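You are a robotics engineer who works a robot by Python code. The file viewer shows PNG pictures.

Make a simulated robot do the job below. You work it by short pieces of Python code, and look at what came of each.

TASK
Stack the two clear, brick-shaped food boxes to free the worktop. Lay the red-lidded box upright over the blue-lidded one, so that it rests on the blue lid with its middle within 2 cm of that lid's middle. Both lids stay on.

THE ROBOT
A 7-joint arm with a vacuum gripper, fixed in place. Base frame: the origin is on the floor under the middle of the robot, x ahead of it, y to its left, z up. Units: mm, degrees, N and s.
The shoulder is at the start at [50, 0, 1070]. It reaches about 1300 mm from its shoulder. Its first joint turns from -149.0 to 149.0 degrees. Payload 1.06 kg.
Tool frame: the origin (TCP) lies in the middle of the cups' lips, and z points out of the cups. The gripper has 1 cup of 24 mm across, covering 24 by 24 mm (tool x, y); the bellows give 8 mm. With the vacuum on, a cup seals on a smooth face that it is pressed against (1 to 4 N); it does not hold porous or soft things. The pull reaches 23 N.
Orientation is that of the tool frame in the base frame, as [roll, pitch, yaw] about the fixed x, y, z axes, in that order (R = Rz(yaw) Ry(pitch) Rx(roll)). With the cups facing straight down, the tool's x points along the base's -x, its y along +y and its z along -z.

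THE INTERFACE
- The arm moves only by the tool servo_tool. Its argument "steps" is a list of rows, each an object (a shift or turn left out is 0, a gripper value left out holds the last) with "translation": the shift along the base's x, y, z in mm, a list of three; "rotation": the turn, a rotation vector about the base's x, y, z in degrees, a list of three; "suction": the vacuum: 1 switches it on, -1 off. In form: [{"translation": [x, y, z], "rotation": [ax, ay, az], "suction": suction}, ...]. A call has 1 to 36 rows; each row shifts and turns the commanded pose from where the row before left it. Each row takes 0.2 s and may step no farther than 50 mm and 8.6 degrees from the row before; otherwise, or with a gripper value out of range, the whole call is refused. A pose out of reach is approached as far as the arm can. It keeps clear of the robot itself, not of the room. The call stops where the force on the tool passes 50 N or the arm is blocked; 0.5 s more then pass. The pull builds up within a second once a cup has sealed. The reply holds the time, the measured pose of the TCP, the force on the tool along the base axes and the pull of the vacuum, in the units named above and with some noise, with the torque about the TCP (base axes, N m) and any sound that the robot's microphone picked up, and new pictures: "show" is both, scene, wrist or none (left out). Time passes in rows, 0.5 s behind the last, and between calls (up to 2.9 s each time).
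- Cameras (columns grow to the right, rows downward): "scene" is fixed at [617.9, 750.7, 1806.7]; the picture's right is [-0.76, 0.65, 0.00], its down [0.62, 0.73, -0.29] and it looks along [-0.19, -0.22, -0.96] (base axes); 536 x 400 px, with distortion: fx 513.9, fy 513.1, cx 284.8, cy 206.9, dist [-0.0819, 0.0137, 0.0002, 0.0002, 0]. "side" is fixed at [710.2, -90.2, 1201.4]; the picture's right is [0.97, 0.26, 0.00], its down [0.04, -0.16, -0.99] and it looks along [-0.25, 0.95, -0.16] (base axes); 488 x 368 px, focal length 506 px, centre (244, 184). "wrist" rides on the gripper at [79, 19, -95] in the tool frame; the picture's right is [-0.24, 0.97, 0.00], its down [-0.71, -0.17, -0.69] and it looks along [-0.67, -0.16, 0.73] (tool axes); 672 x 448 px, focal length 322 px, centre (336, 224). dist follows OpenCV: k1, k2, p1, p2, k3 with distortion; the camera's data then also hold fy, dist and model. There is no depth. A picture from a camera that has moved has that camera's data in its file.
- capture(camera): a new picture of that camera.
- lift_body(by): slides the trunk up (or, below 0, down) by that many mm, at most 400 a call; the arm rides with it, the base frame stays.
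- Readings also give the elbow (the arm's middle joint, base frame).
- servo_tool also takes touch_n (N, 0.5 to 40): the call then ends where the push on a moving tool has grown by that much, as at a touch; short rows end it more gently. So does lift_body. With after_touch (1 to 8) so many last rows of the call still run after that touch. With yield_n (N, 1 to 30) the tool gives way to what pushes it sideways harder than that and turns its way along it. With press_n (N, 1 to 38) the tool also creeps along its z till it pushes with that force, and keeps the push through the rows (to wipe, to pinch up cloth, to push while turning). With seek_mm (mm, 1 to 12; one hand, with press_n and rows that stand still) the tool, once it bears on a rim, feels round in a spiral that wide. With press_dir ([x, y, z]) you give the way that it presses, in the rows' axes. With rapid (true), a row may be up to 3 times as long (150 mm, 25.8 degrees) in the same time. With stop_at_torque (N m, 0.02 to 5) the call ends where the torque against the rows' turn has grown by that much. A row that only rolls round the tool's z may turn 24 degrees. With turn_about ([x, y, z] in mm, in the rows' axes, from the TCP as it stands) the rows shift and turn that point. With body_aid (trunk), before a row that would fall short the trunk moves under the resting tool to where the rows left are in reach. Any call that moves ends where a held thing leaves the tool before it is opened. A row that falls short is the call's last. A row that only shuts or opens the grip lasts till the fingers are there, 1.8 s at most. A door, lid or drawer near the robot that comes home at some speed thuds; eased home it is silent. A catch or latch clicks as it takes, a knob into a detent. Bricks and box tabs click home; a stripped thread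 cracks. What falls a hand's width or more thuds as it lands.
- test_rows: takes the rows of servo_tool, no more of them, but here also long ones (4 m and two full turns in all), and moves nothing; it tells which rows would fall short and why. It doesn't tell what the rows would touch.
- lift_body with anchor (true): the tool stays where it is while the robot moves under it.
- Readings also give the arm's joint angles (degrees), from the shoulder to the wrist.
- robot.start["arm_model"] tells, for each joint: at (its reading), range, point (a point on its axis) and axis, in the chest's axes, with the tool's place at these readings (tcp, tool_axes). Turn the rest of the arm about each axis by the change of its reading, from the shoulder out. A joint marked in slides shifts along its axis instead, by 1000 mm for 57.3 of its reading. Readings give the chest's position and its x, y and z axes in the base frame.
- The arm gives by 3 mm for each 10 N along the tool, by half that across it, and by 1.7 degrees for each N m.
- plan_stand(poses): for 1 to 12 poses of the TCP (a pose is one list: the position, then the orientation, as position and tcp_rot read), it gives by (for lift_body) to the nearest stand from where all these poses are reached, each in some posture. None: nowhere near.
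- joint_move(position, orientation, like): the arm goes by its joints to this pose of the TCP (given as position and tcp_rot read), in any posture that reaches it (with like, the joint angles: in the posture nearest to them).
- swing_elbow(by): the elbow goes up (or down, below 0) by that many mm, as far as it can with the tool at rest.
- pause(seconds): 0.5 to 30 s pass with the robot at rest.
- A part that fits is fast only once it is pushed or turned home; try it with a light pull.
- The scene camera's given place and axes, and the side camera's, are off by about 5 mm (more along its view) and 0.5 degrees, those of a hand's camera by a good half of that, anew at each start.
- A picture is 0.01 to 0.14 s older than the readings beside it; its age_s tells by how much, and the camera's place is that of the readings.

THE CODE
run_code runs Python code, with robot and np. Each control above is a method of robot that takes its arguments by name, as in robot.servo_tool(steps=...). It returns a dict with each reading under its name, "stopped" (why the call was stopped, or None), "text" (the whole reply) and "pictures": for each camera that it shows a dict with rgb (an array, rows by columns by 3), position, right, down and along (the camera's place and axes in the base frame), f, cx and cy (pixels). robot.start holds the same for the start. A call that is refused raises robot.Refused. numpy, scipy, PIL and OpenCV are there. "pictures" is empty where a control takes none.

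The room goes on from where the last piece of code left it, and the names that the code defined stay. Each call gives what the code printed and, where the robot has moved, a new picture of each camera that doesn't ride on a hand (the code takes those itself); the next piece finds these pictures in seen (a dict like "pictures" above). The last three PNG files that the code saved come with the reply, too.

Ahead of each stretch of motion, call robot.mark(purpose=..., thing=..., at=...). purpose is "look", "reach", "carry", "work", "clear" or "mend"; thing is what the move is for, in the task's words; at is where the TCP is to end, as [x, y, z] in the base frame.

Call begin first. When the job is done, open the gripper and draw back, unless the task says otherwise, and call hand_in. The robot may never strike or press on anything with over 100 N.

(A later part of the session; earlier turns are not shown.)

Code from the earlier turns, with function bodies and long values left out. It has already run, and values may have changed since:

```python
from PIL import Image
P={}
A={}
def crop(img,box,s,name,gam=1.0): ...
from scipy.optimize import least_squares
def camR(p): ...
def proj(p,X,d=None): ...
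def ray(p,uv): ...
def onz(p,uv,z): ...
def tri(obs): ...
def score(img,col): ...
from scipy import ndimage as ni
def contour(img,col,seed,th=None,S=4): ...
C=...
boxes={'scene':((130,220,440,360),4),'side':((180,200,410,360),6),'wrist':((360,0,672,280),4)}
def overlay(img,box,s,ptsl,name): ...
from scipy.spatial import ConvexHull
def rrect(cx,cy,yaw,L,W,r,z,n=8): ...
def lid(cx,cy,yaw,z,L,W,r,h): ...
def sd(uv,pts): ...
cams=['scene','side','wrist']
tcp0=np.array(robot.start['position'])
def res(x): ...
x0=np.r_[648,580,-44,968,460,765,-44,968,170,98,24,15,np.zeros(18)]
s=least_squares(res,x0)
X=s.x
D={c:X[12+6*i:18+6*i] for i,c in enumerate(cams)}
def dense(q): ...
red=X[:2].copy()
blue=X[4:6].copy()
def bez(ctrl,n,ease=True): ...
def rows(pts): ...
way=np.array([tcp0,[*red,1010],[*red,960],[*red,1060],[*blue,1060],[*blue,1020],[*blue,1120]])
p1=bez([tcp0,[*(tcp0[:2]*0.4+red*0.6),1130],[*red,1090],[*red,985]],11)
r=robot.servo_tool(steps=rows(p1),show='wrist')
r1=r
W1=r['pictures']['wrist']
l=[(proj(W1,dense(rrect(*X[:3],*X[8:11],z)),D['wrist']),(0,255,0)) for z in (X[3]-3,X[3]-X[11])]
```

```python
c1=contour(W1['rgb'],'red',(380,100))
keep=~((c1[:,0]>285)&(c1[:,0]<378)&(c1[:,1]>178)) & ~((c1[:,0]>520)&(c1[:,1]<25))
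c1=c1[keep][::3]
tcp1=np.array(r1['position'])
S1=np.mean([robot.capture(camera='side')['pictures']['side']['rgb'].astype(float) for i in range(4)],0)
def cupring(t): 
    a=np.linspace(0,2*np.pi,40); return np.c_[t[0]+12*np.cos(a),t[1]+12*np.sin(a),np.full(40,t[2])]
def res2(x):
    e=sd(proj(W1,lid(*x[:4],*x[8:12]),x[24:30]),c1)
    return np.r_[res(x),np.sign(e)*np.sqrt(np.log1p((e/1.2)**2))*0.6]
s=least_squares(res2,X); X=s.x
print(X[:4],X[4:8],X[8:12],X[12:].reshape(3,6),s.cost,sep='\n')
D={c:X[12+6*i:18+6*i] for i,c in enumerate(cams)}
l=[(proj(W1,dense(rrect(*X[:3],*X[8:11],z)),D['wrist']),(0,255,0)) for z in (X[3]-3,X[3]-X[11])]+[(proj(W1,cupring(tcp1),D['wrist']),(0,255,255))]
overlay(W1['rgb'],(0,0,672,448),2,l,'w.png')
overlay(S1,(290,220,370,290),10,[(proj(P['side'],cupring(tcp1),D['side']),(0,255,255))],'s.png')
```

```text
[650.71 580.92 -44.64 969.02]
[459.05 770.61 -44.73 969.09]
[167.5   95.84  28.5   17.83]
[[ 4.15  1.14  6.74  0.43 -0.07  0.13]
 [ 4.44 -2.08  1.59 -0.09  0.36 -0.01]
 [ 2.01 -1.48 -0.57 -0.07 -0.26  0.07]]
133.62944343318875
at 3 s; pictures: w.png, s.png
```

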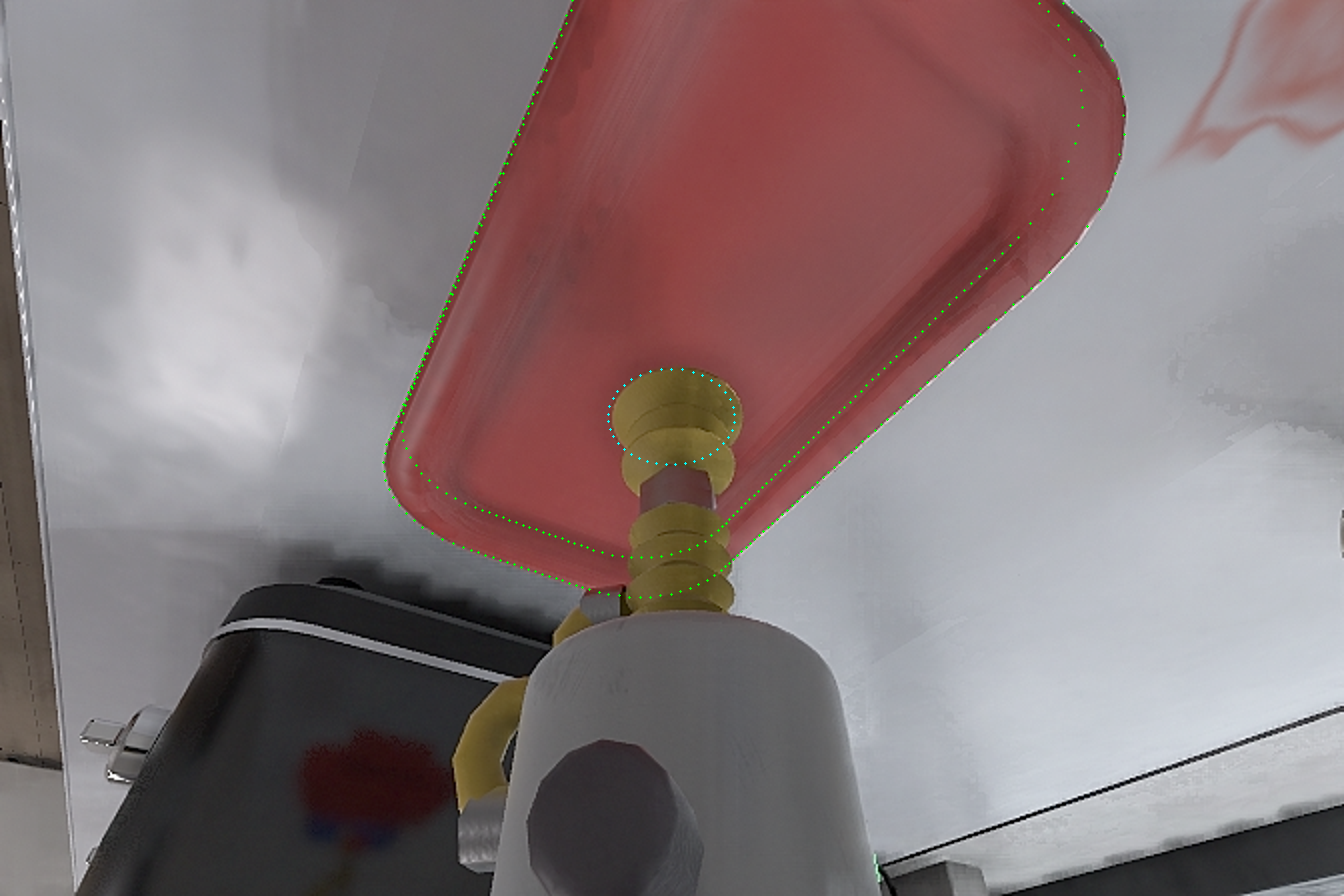

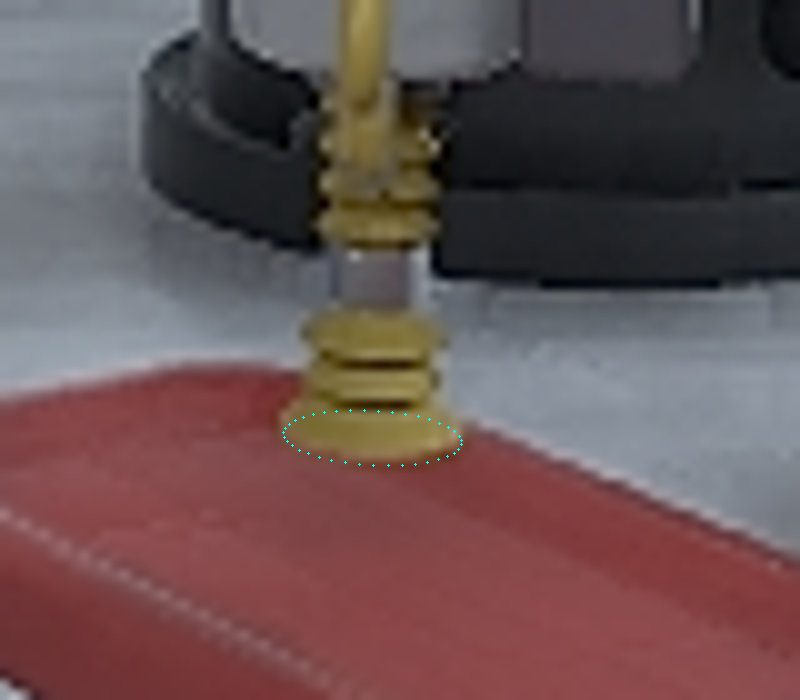

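```python
red=X[:2].copy(); blue=X[4:6].copy()
robot.mark(purpose='reach',thing='red-lidded box',at=[650.5,580.4,961.0])
st=[{'translation':[0.6,0.45,-5],'suction':1} for i in range(3)]+[{'translation':[0,0,-3]}]+[{'translation':[0,0,-2]} for i in range(8)]
r=robot.servo_tool(steps=st,touch_n=3,show='wrist'); print(r['text']); r2=r
Image.fromarray(r['pictures']['wrist']['rgb']).save('w.png')
```

```text
t: 4.7
position: [650.6, 579.5, 965.0]
tcp_rot: [179.9, 0.0, -179.9]
force: [0.3, 0.2, 0.1]
moment: [0.0, 0.0, -0.04]
pull: 22.7
joint angles: [-44.0, 96.0, 10.3, 10.3, 0.0, -96.0, 44.0]
elbow: [579.2, 510.6, 1145.9]
joints allow a turn about the tool's z of: [120.0, -210.0]
trunk travel left (down, up): [-565.0, 145.0]
chest position: [-0.5, 1.3, 1071.0]
chest axes: [[1.0, 0.0, 0.0], [0.0, 1.0, -0.0001], [0.0, 0.0001, 1.0]]
stopped in row 8: the force on the tool changed by as much as was asked; the commanded pose now lies on the row's line, as far along as the tool got
at 5 s; pictures: scene, side, w.png
```

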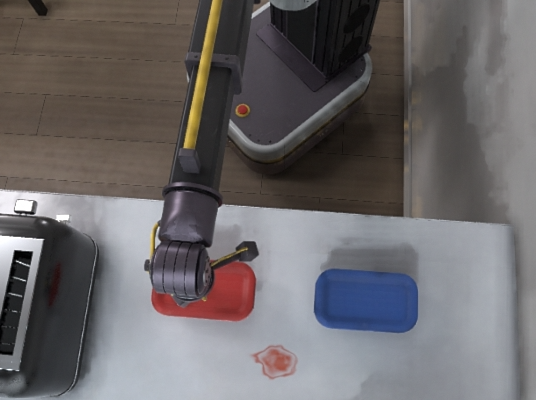

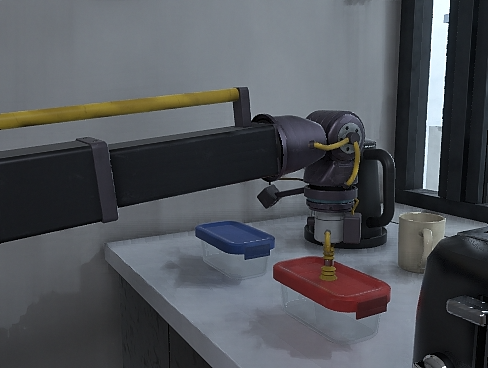

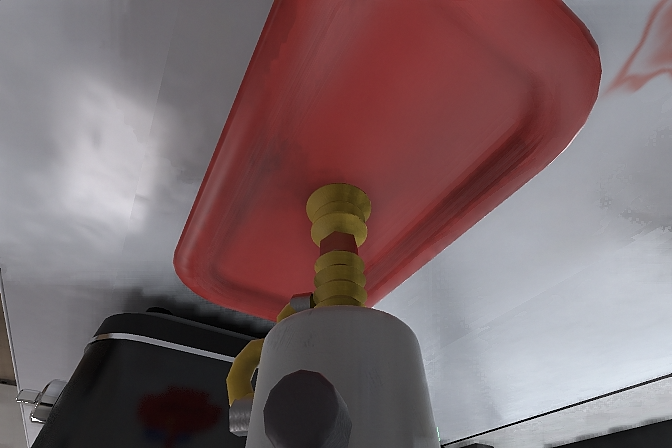

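```python
t2=np.array(r2['position']); dxy=blue-red
end=np.r_[t2[:2]+dxy,1048]
p2=bez([t2,t2+[0,0,90],t2+[0,0,130],[*(t2[:2]+0.75*dxy),1075],[*end[:2],1090],end],22)
along=(p2[:,:2]-t2[:2])@dxy/np.linalg.norm(dxy)
clr=p2[:,2]-62-970
print(np.c_[along,clr].T)
assert (clr[along>85]>14).all()
robot.mark(purpose='carry',thing='red-lidded box',at=[float(end[0]),float(end[1]),1026.0])
r=robot.servo_tool(steps=rows(p2),show='wrist'); print(r['text']); r3=r
Image.fromarray(r['pictures']['wrist']['rgb']).save('w.png')
S3=np.mean([robot.capture(camera='side')['pictures']['side']['rgb'].astype(float) for i in range(4)],0)
crop(S3,(170,150,310,300),7,'s.png',0.7)
```

```text
[[  0.     0.     0.01   0.14   0.77   2.9    8.59  20.28  37.89  59.1
   82.1  105.93 129.94 153.62 176.53 198.23 218.28 236.21 251.4  262.71
  268.34 269.58 269.66]
 [-67.   -64.87 -58.74 -49.02 -36.12 -20.55  -3.4   12.84  25.4   34.
   39.68  43.33  45.52  46.6   46.75  46.07  44.54  41.98  38.    31.9
   24.11  18.13  16.  ]]
t: 9.3
position: [458.5, 769.0, 1048.5]
tcp_rot: [179.9, 0.0, -179.9]
force: [-0.2, 1.1, -0.9]
moment: [0.0, -0.01, 0.03]
pull: 22.7
joint angles: [-62.0, 101.1, 11.7, 11.7, 0.0, -101.1, 62.0]
elbow: [413.2, 683.9, 1222.2]
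joints allow a turn about the tool's z of: [110.0, -230.0]
trunk travel left (down, up): [-565.0, 145.0]
chest position: [-0.4, 1.4, 1071.1]
chest axes: [[1.0, 0.0, -0.0001], [0.0, 1.0, -0.0002], [0.0001, 0.0002, 1.0]]
at 9 s; pictures: scene, side, w.png, s.png
```

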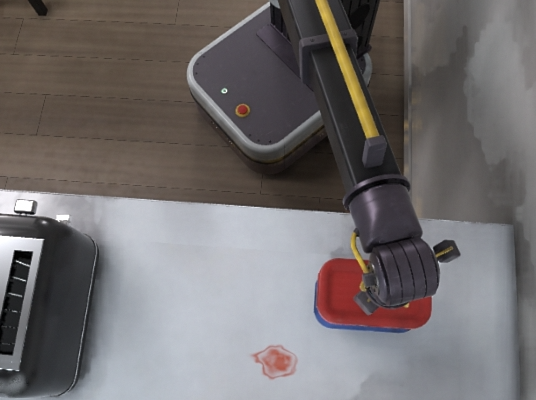

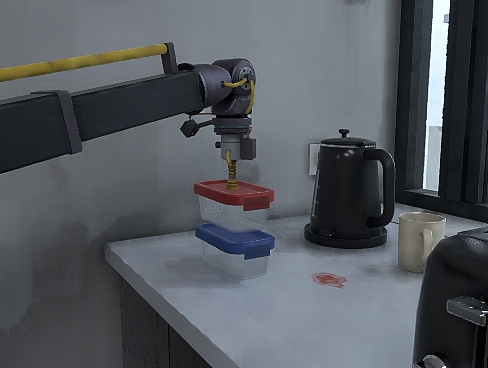

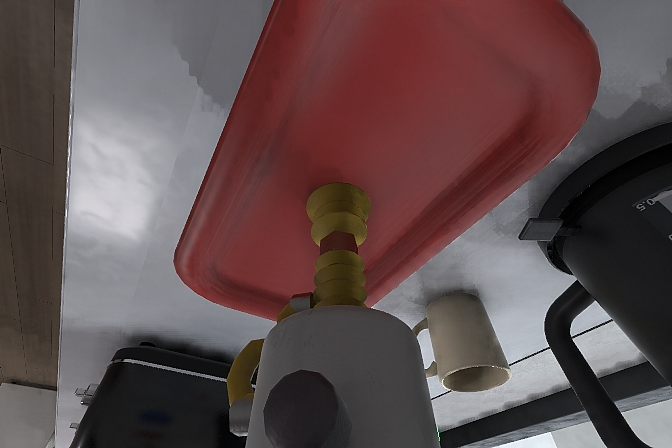

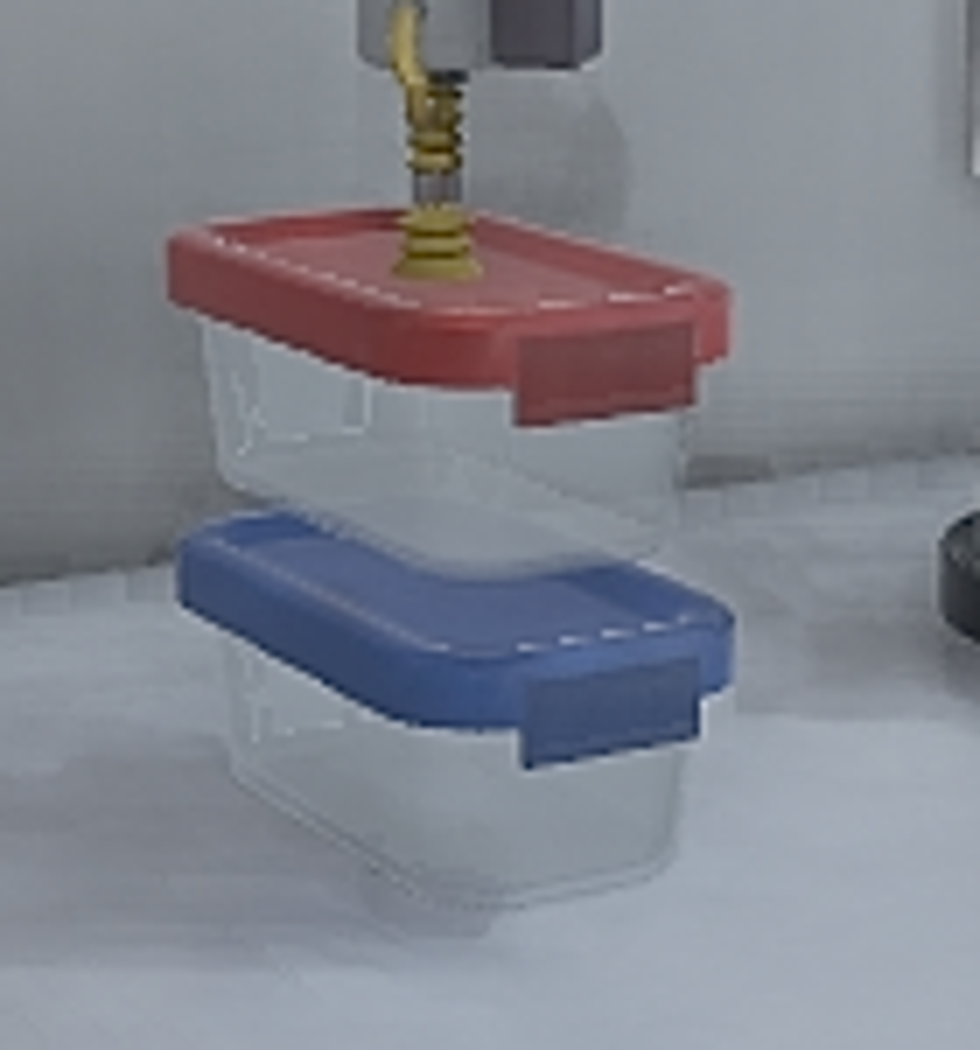

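```python
T3=np.mean([robot.capture(camera='scene')['pictures']['scene']['rgb'].astype(float) for i in range(4)],0)
def fitlid(obs,x0):
    def f(b):
        o=[]
        for c,pts in obs:
            e=sd(proj(P[c],lid(*b,*X[8:12]),D[c]),pts); o.append(np.sign(e)*np.sqrt(np.log1p((e/0.5)**2)))
        return np.concatenate(o)
    return least_squares(f,x0).x
cs=contour(S3,'red',(215,192)); ct=contour(T3,'red',(335,290))
b0=np.r_[blue,-44.7,1052.5]
cs=cs[abs(sd(proj(P['side'],lid(*b0,*X[8:12]),D['side']),cs))<2.5]; ct=ct[abs(sd(proj(P['scene'],lid(*b0,*X[8:12]),D['scene']),ct))<3]
b=fitlid([('side',cs),('scene',ct)],b0); print(b,X[4:8])
for c,img,bx,sc in [('side',S3,(170,150,310,300),7),('scene',T3,(295,230,465,350),7)]:
    overlay(img,bx,sc,[(proj(P[c],dense(rrect(*X[4:7],*X[8:11],z)),D[c]),(0,255,0)) for z in (b[3]-3,b[3]-X[11],X[7]-3)],c+'_o.png')
```

```text
[ 458.31  768.57  -44.95 1052.87] [459.05 770.61 -44.73 969.09]
at 9 s; pictures: side_o.png, scene_o.png
```

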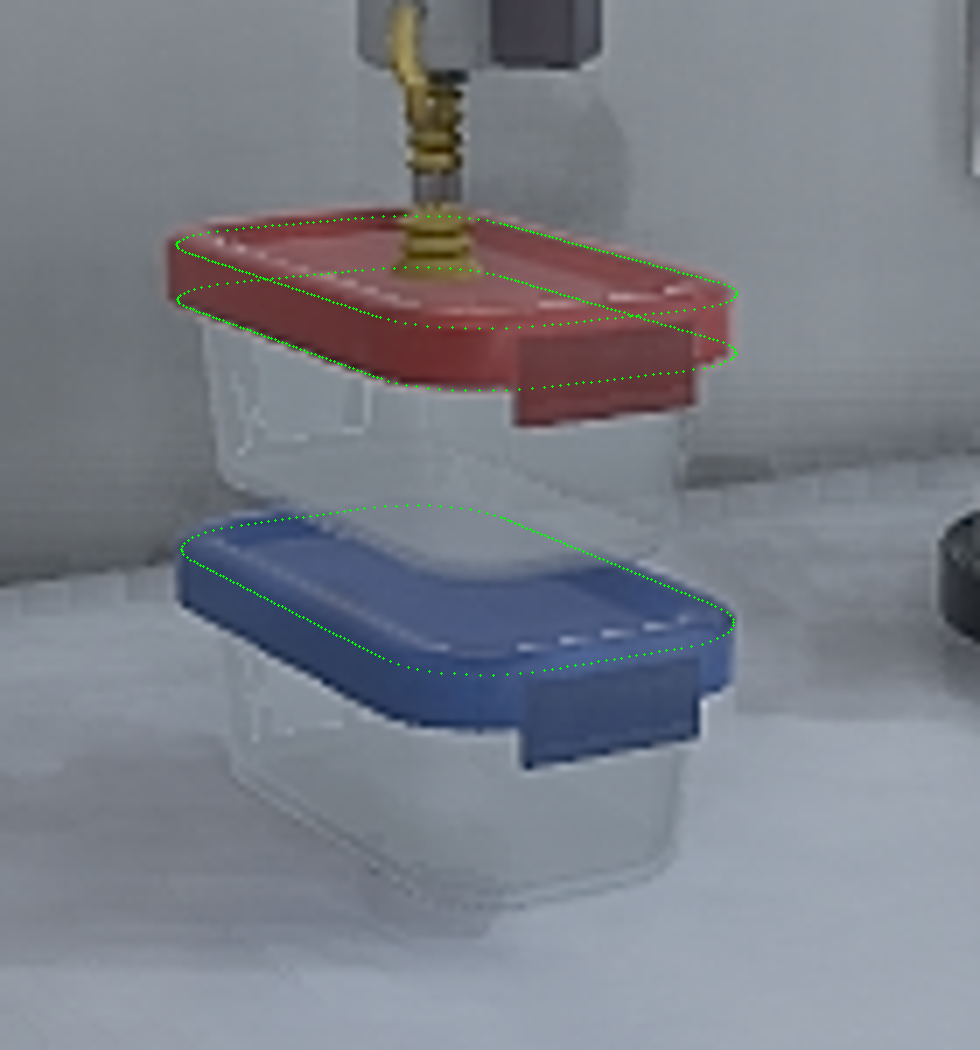

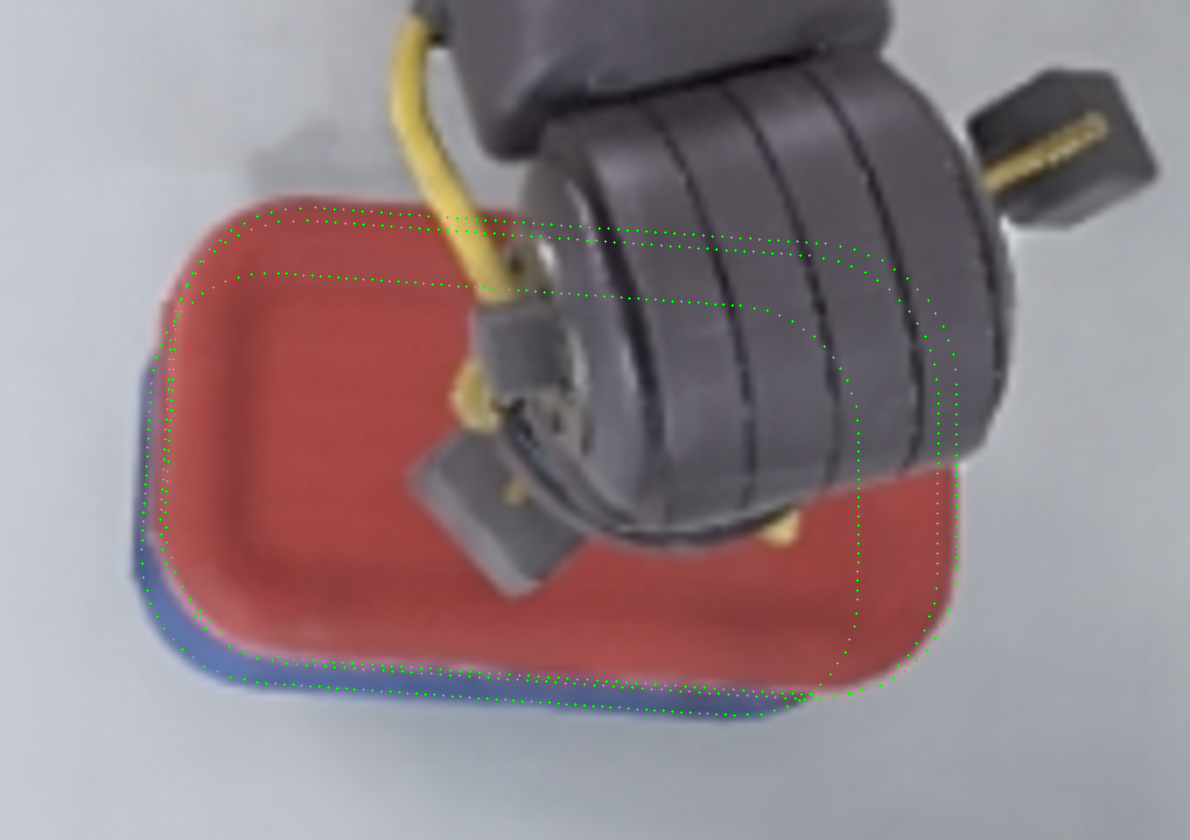

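```python
robot.mark(purpose='carry',thing='red-lidded box',at=[459.3,770.7,1026.0])
st=[{'translation':[0.27,0.57,-4.5]} for i in range(3)]+[{'translation':[0,0,-3]}]+[{'translation':[0,0,-2]} for i in range(10)]
r=robot.servo_tool(steps=st,touch_n=3,show='wrist'); print(r['text']); r4=r
Image.fromarray(r['pictures']['wrist']['rgb']).save('w.png')
S4=np.mean([robot.capture(camera='side')['pictures']['side']['rgb'].astype(float) for i in range(4)],0)
crop(S4,(170,150,310,300),7,'s.png',0.7)
```

```text
t: 10.9
position: [461.0, 771.6, 1032.2]
tcp_rot: [179.9, 0.0, -179.9]
force: [0.7, 0.1, -0.7]
moment: [0.04, 0.0, -0.02]
pull: 22.7
joint angles: [-62.0, 100.1, 11.7, 11.7, 0.0, -100.1, 62.0]
elbow: [414.8, 685.4, 1209.5]
joints allow a turn about the tool's z of: [110.0, -230.0]
trunk travel left (down, up): [-565.0, 145.0]
chest position: [-0.5, 1.3, 1071.1]
chest axes: [[1.0, 0.0, 0.0], [0.0, 1.0, -0.0001], [0.0, 0.0001, 1.0]]
stopped in row 5: the force on the tool changed by as much as was asked; the commanded pose now lies on the row's line, as far along as the tool got
at 11 s; pictures: scene, side, w.png, s.png
```

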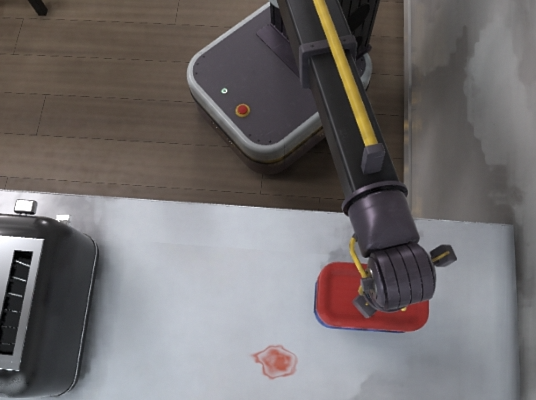

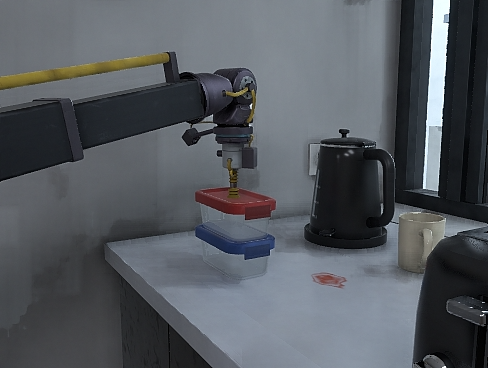

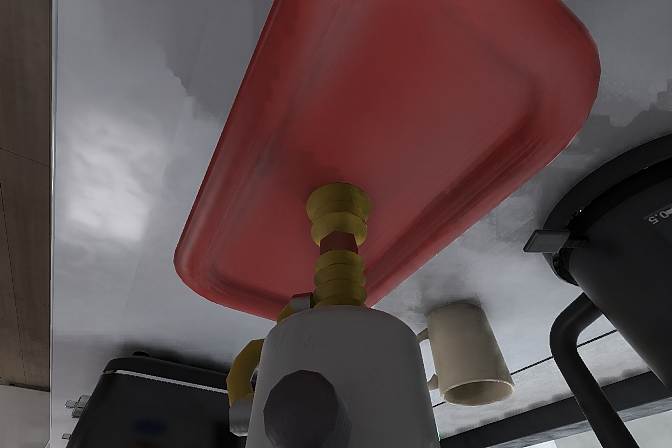

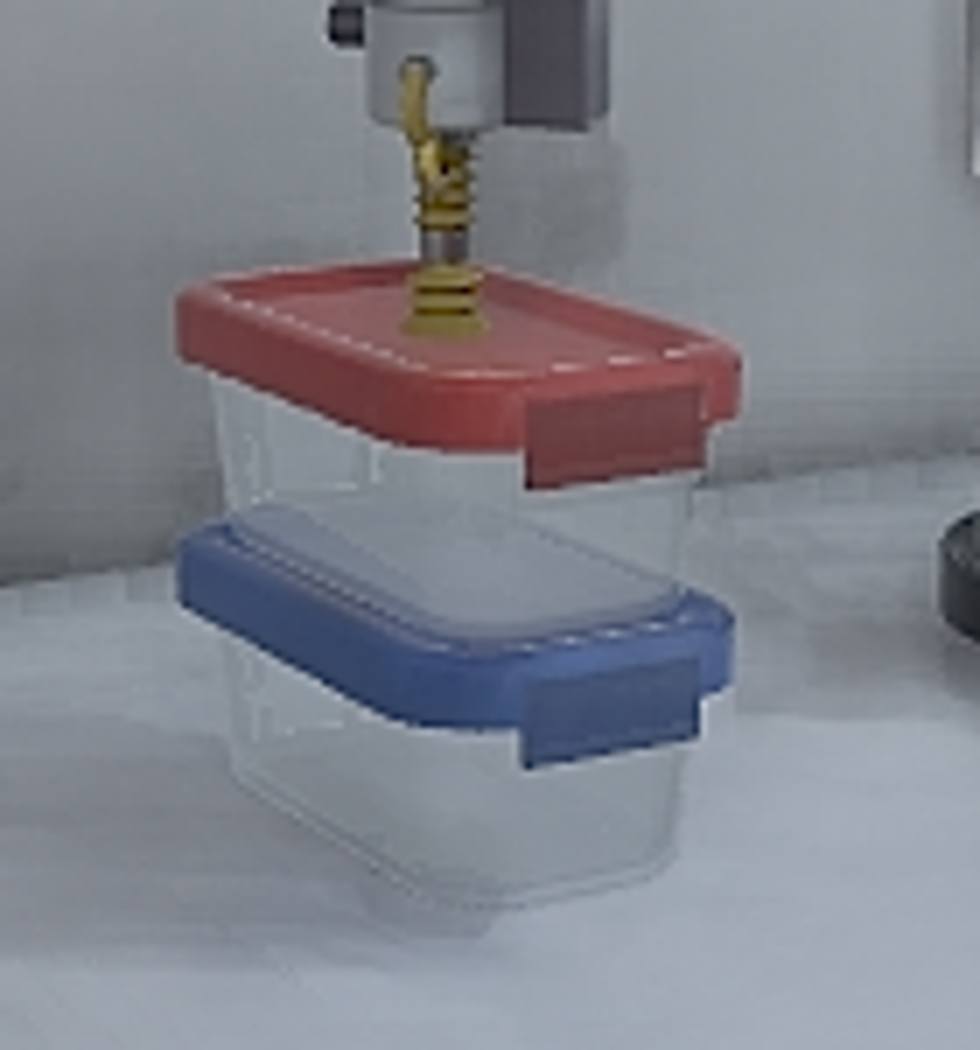

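```python
q=robot.capture(camera='wrist'); print(q.keys()); print(q['text'])
def trid(obs):
    f=lambda x: np.concatenate([proj(p,x,d)[0]-uv for p,d,uv in obs])
    s=least_squares(f,[600,700,905.]); return s.x,s.fun
print('stain tip',trid([(P['scene'],D['scene'],(252,355)),(P['wrist'],D['wrist'],(360+760/4,650/4)),(W1,D['wrist'],(1163/2,163/2))]))
def cen(img,box):
    sc=score(img,'red')[box[1]:box[3],box[0]:box[2]]; m=ni.binary_fill_holes(sc>np.median(sc[0])+0.035); yy,xx=np.nonzero(m); return np.array([xx.mean()+box[0]+.5,yy.mean()+box[1]+.5])
T4=np.mean([robot.capture(camera='scene')['pictures']['scene']['rgb'].astype(float) for i in range(4)],0)
print('stain',trid([(P['scene'],D['scene'],cen(T4,(245,338,305,385))),(P['wrist'],D['wrist'],cen(A['wrist'],(542,100,635,170))),(P['side'],D['side'],cen(S4,(305,266,355,292)))]))
cs=contour(S4,'red',(215,201)); ct=contour(T4,'red',(335,290))
b0=np.r_[blue,-44.7,1036.5]
cs=cs[abs(sd(proj(P['side'],lid(*b0,*X[8:12]),D['side']),cs))<2.5]; ct=ct[abs(sd(proj(P['scene'],lid(*b0,*X[8:12]),D['scene']),ct))<3]
b=fitlid([('side',cs),('scene',ct)],b0); print(b,X[4:8])
crop(S4,(185,180,285,290),10,'s.png',0.7)
```

```text
dict_keys(['stopped', 'text', 'taken', 'pictures'])
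taken
stain tip (array([661.76, 711.77, 900.11]), array([-0.89,  0.18, -0.94, -0.13,  0.48, -0.16]))
stain (array([635.96, 749.01, 900.71]), array([ 0.49,  0.26, -0.16,  0.45, -0.49,  0.18]))
[ 460.26  771.05  -45.07 1037.31] [459.05 770.61 -44.73 969.09]
at 11 s; pictures: s.png
```

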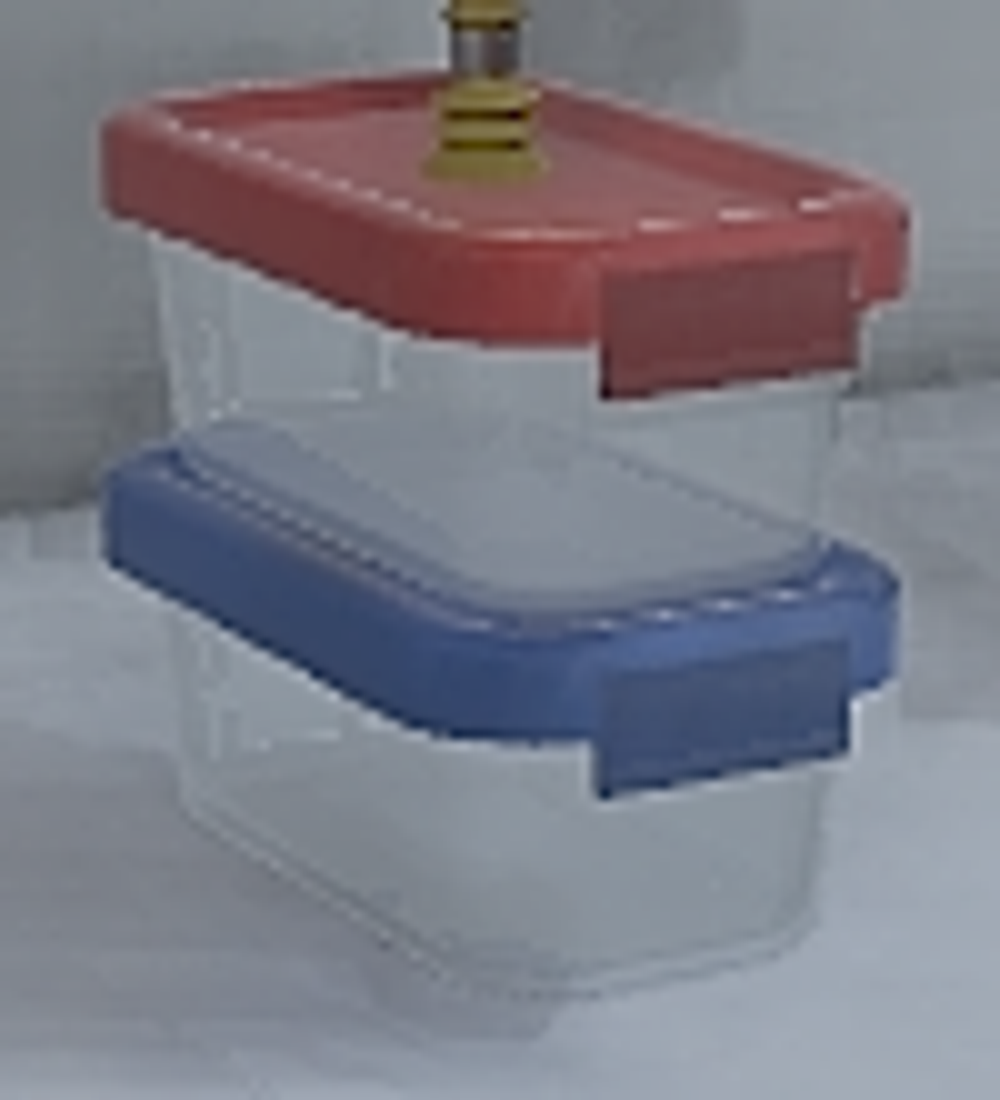

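```python
robot.mark(purpose='carry',thing='red-lidded box',at=[460.2,771.2,1030.0])
st=[{'translation':[-0.4,-0.15,-1]} for i in range(2)]+[{'translation':[0,0,-1]} for i in range(4)]
r=robot.servo_tool(steps=st,touch_n=4,show='wrist'); print(r['text']); r5=r
S5=np.mean([robot.capture(camera='side')['pictures']['side']['rgb'].astype(float) for i in range(4)],0)
crop(S5,(185,180,285,290),10,'s.png',0.7)
```

```text
t: 13.0
position: [458.8, 771.7, 1027.8]
tcp_rot: [179.9, 0.0, -179.9]
force: [0.8, -0.4, 0.0]
moment: [-0.02, -0.01, -0.03]
pull: 23.0
joint angles: [-62.1, 99.8, 11.6, 11.6, 0.0, -99.8, 62.1]
elbow: [412.9, 685.1, 1201.4]
joints allow a turn about the tool's z of: [110.0, -230.0]
trunk travel left (down, up): [-565.0, 145.0]
chest position: [-0.5, 1.3, 1071.0]
chest axes: [[1.0, 0.0, 0.0], [0.0, 1.0, -0.0001], [0.0, 0.0001, 1.0]]
stopped in row 6: the force on the tool changed by as much as was asked; the commanded pose now lies on the row's line, as far along as the tool got
at 13 s; pictures: scene, side, s.png
```

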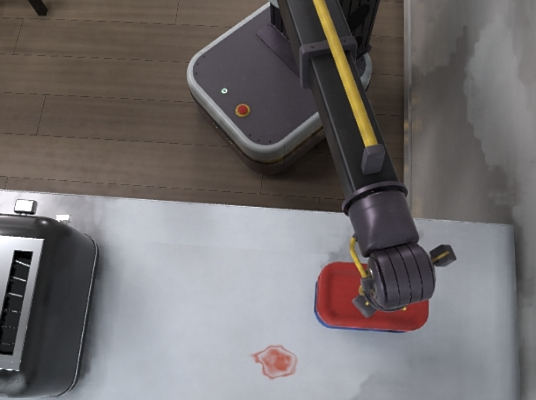

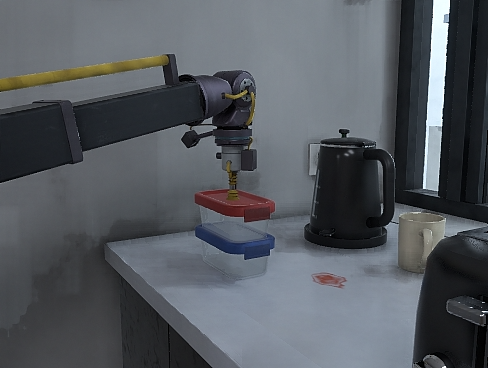

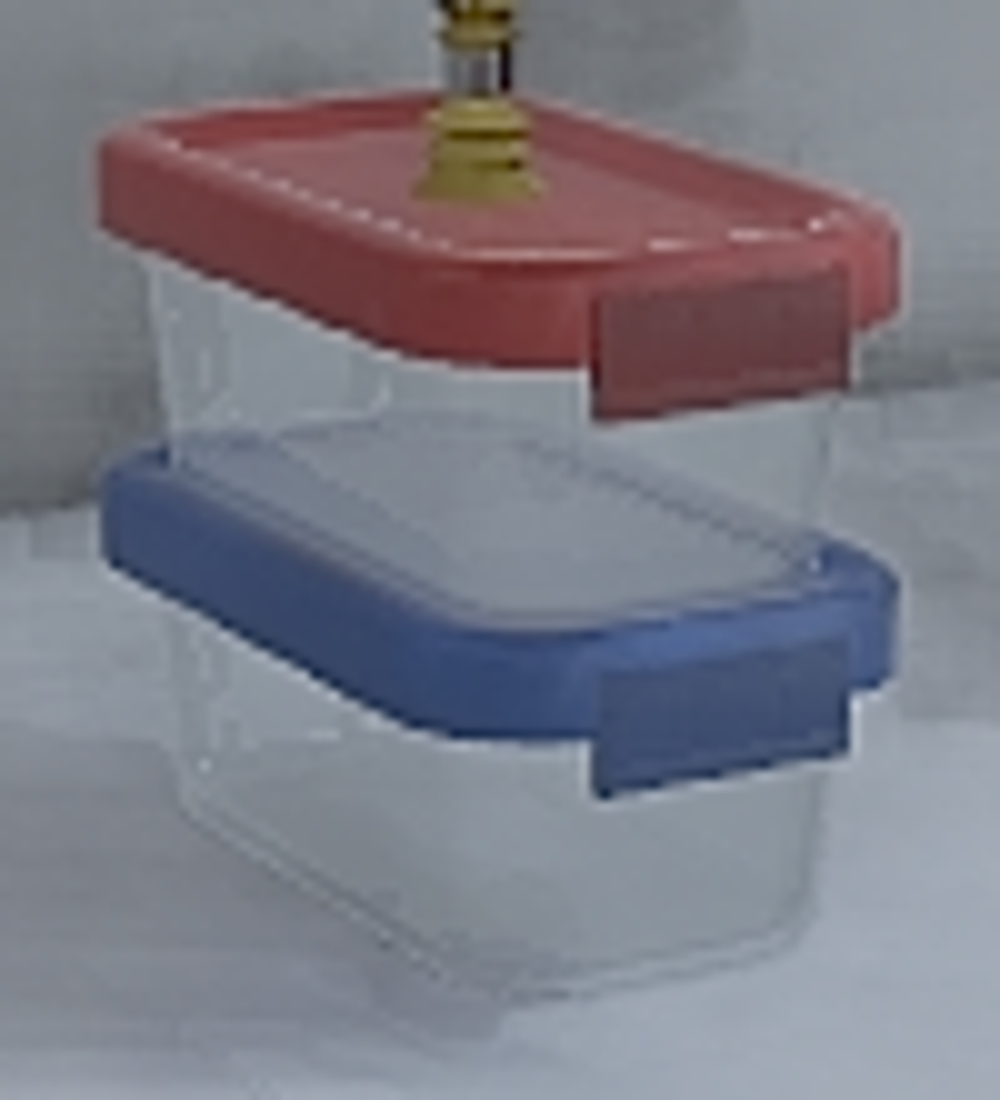

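```python
t5=np.array(r5['position']); e=t5+[-50,-95,115]
p3=bez([t5,t5+[0,0,70],t5+[0,0,105],e],10)
st=[{'suction':-1},{},{}]+rows(p3)
st[1]={'translation':[0,0,0]}; st[2]={'translation':[0,0,0]}
print(robot.test_rows(steps=st)['text'])
robot.mark(purpose='clear',thing='red-lidded box',at=[float(v) for v in e])
r=robot.servo_tool(steps=st,show='wrist'); print(r['text']); r6=r
Image.fromarray(r['pictures']['wrist']['rgb']).save('w.png')
S6=np.mean([robot.capture(camera='side')['pictures']['side']['rgb'].astype(float) for i in range(4)],0)
T6=np.mean([robot.capture(camera='scene')['pictures']['scene']['rgb'].astype(float) for i in range(4)],0)
crop(S6,(185,180,285,290),8,'s.png',0.7)
cs=contour(S6,'red',(215,203)); ct=contour(T6,'red',(335,295))
b0=np.r_[blue,-44.7,1033]
cs=cs[abs(sd(proj(P['side'],lid(*b0,*X[8:12]),D['side']),cs))<3]; ct=ct[abs(sd(proj(P['scene'],lid(*b0,*X[8:12]),D['scene']),ct))<4]
print(fitlid([('side',cs),('scene',ct)],b0),X[4:8])
```

```text
every row is in reach
t: 16.2
position: [408.2, 675.5, 1142.0]
tcp_rot: [179.9, 0.0, -179.9]
force: [0.1, 0.0, -0.1]
moment: [-0.01, 0.0, -0.01]
pull: 0.0
joint angles: [-62.0, 109.1, 9.4, 9.4, 0.0, -109.1, 62.0]
elbow: [363.9, 590.7, 1302.2]
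joints allow a turn about the tool's z of: [110.0, -230.0]
trunk travel left (down, up): [-565.0, 145.0]
chest position: [-0.5, 1.4, 1071.1]
chest axes: [[1.0, 0.0, 0.0], [0.0, 1.0, -0.0002], [0.0, 0.0002, 1.0]]
[ 458.86  770.73  -44.81 1033.82] [459.05 770.61 -44.73 969.09]
at 16 s; pictures: scene, side, w.png, s.png
```

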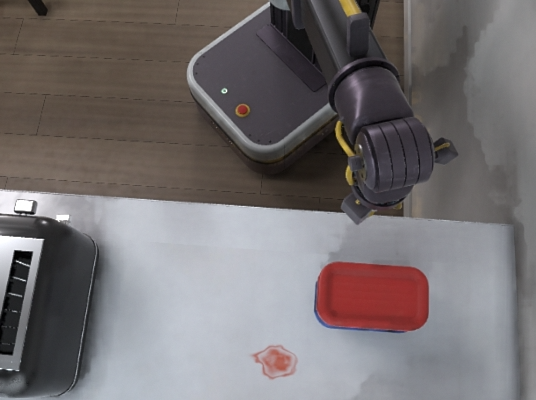

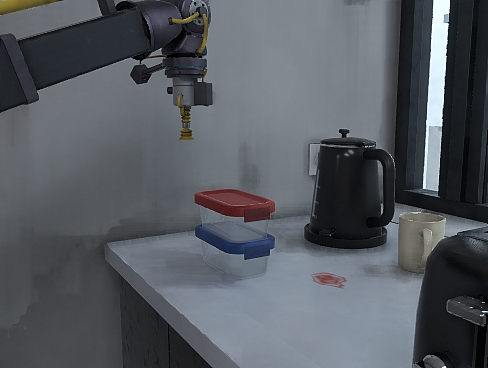

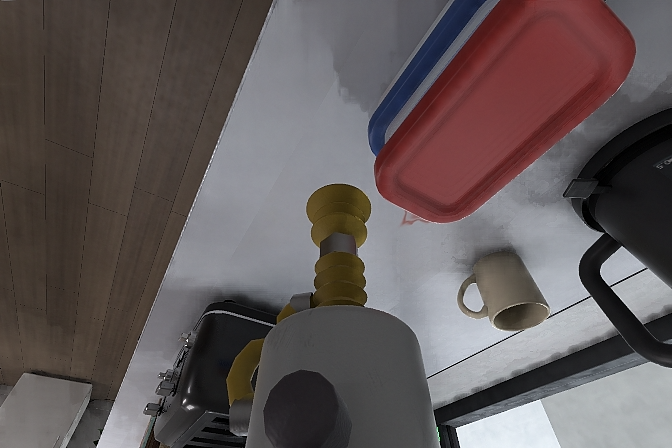

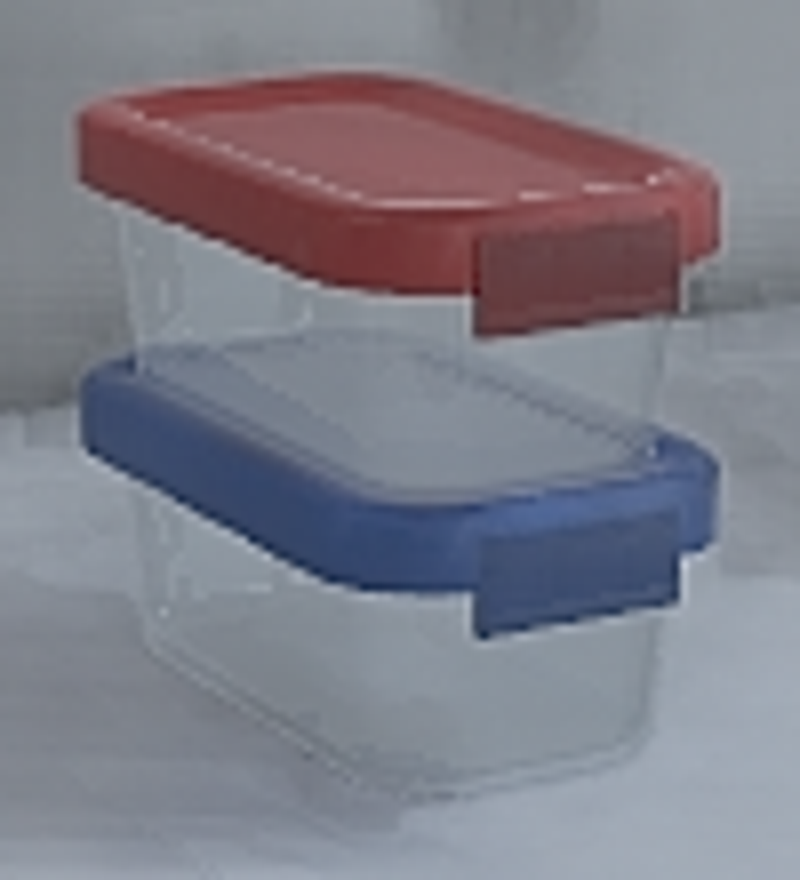

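Request:
hand_in()

```text
Handed in.
```

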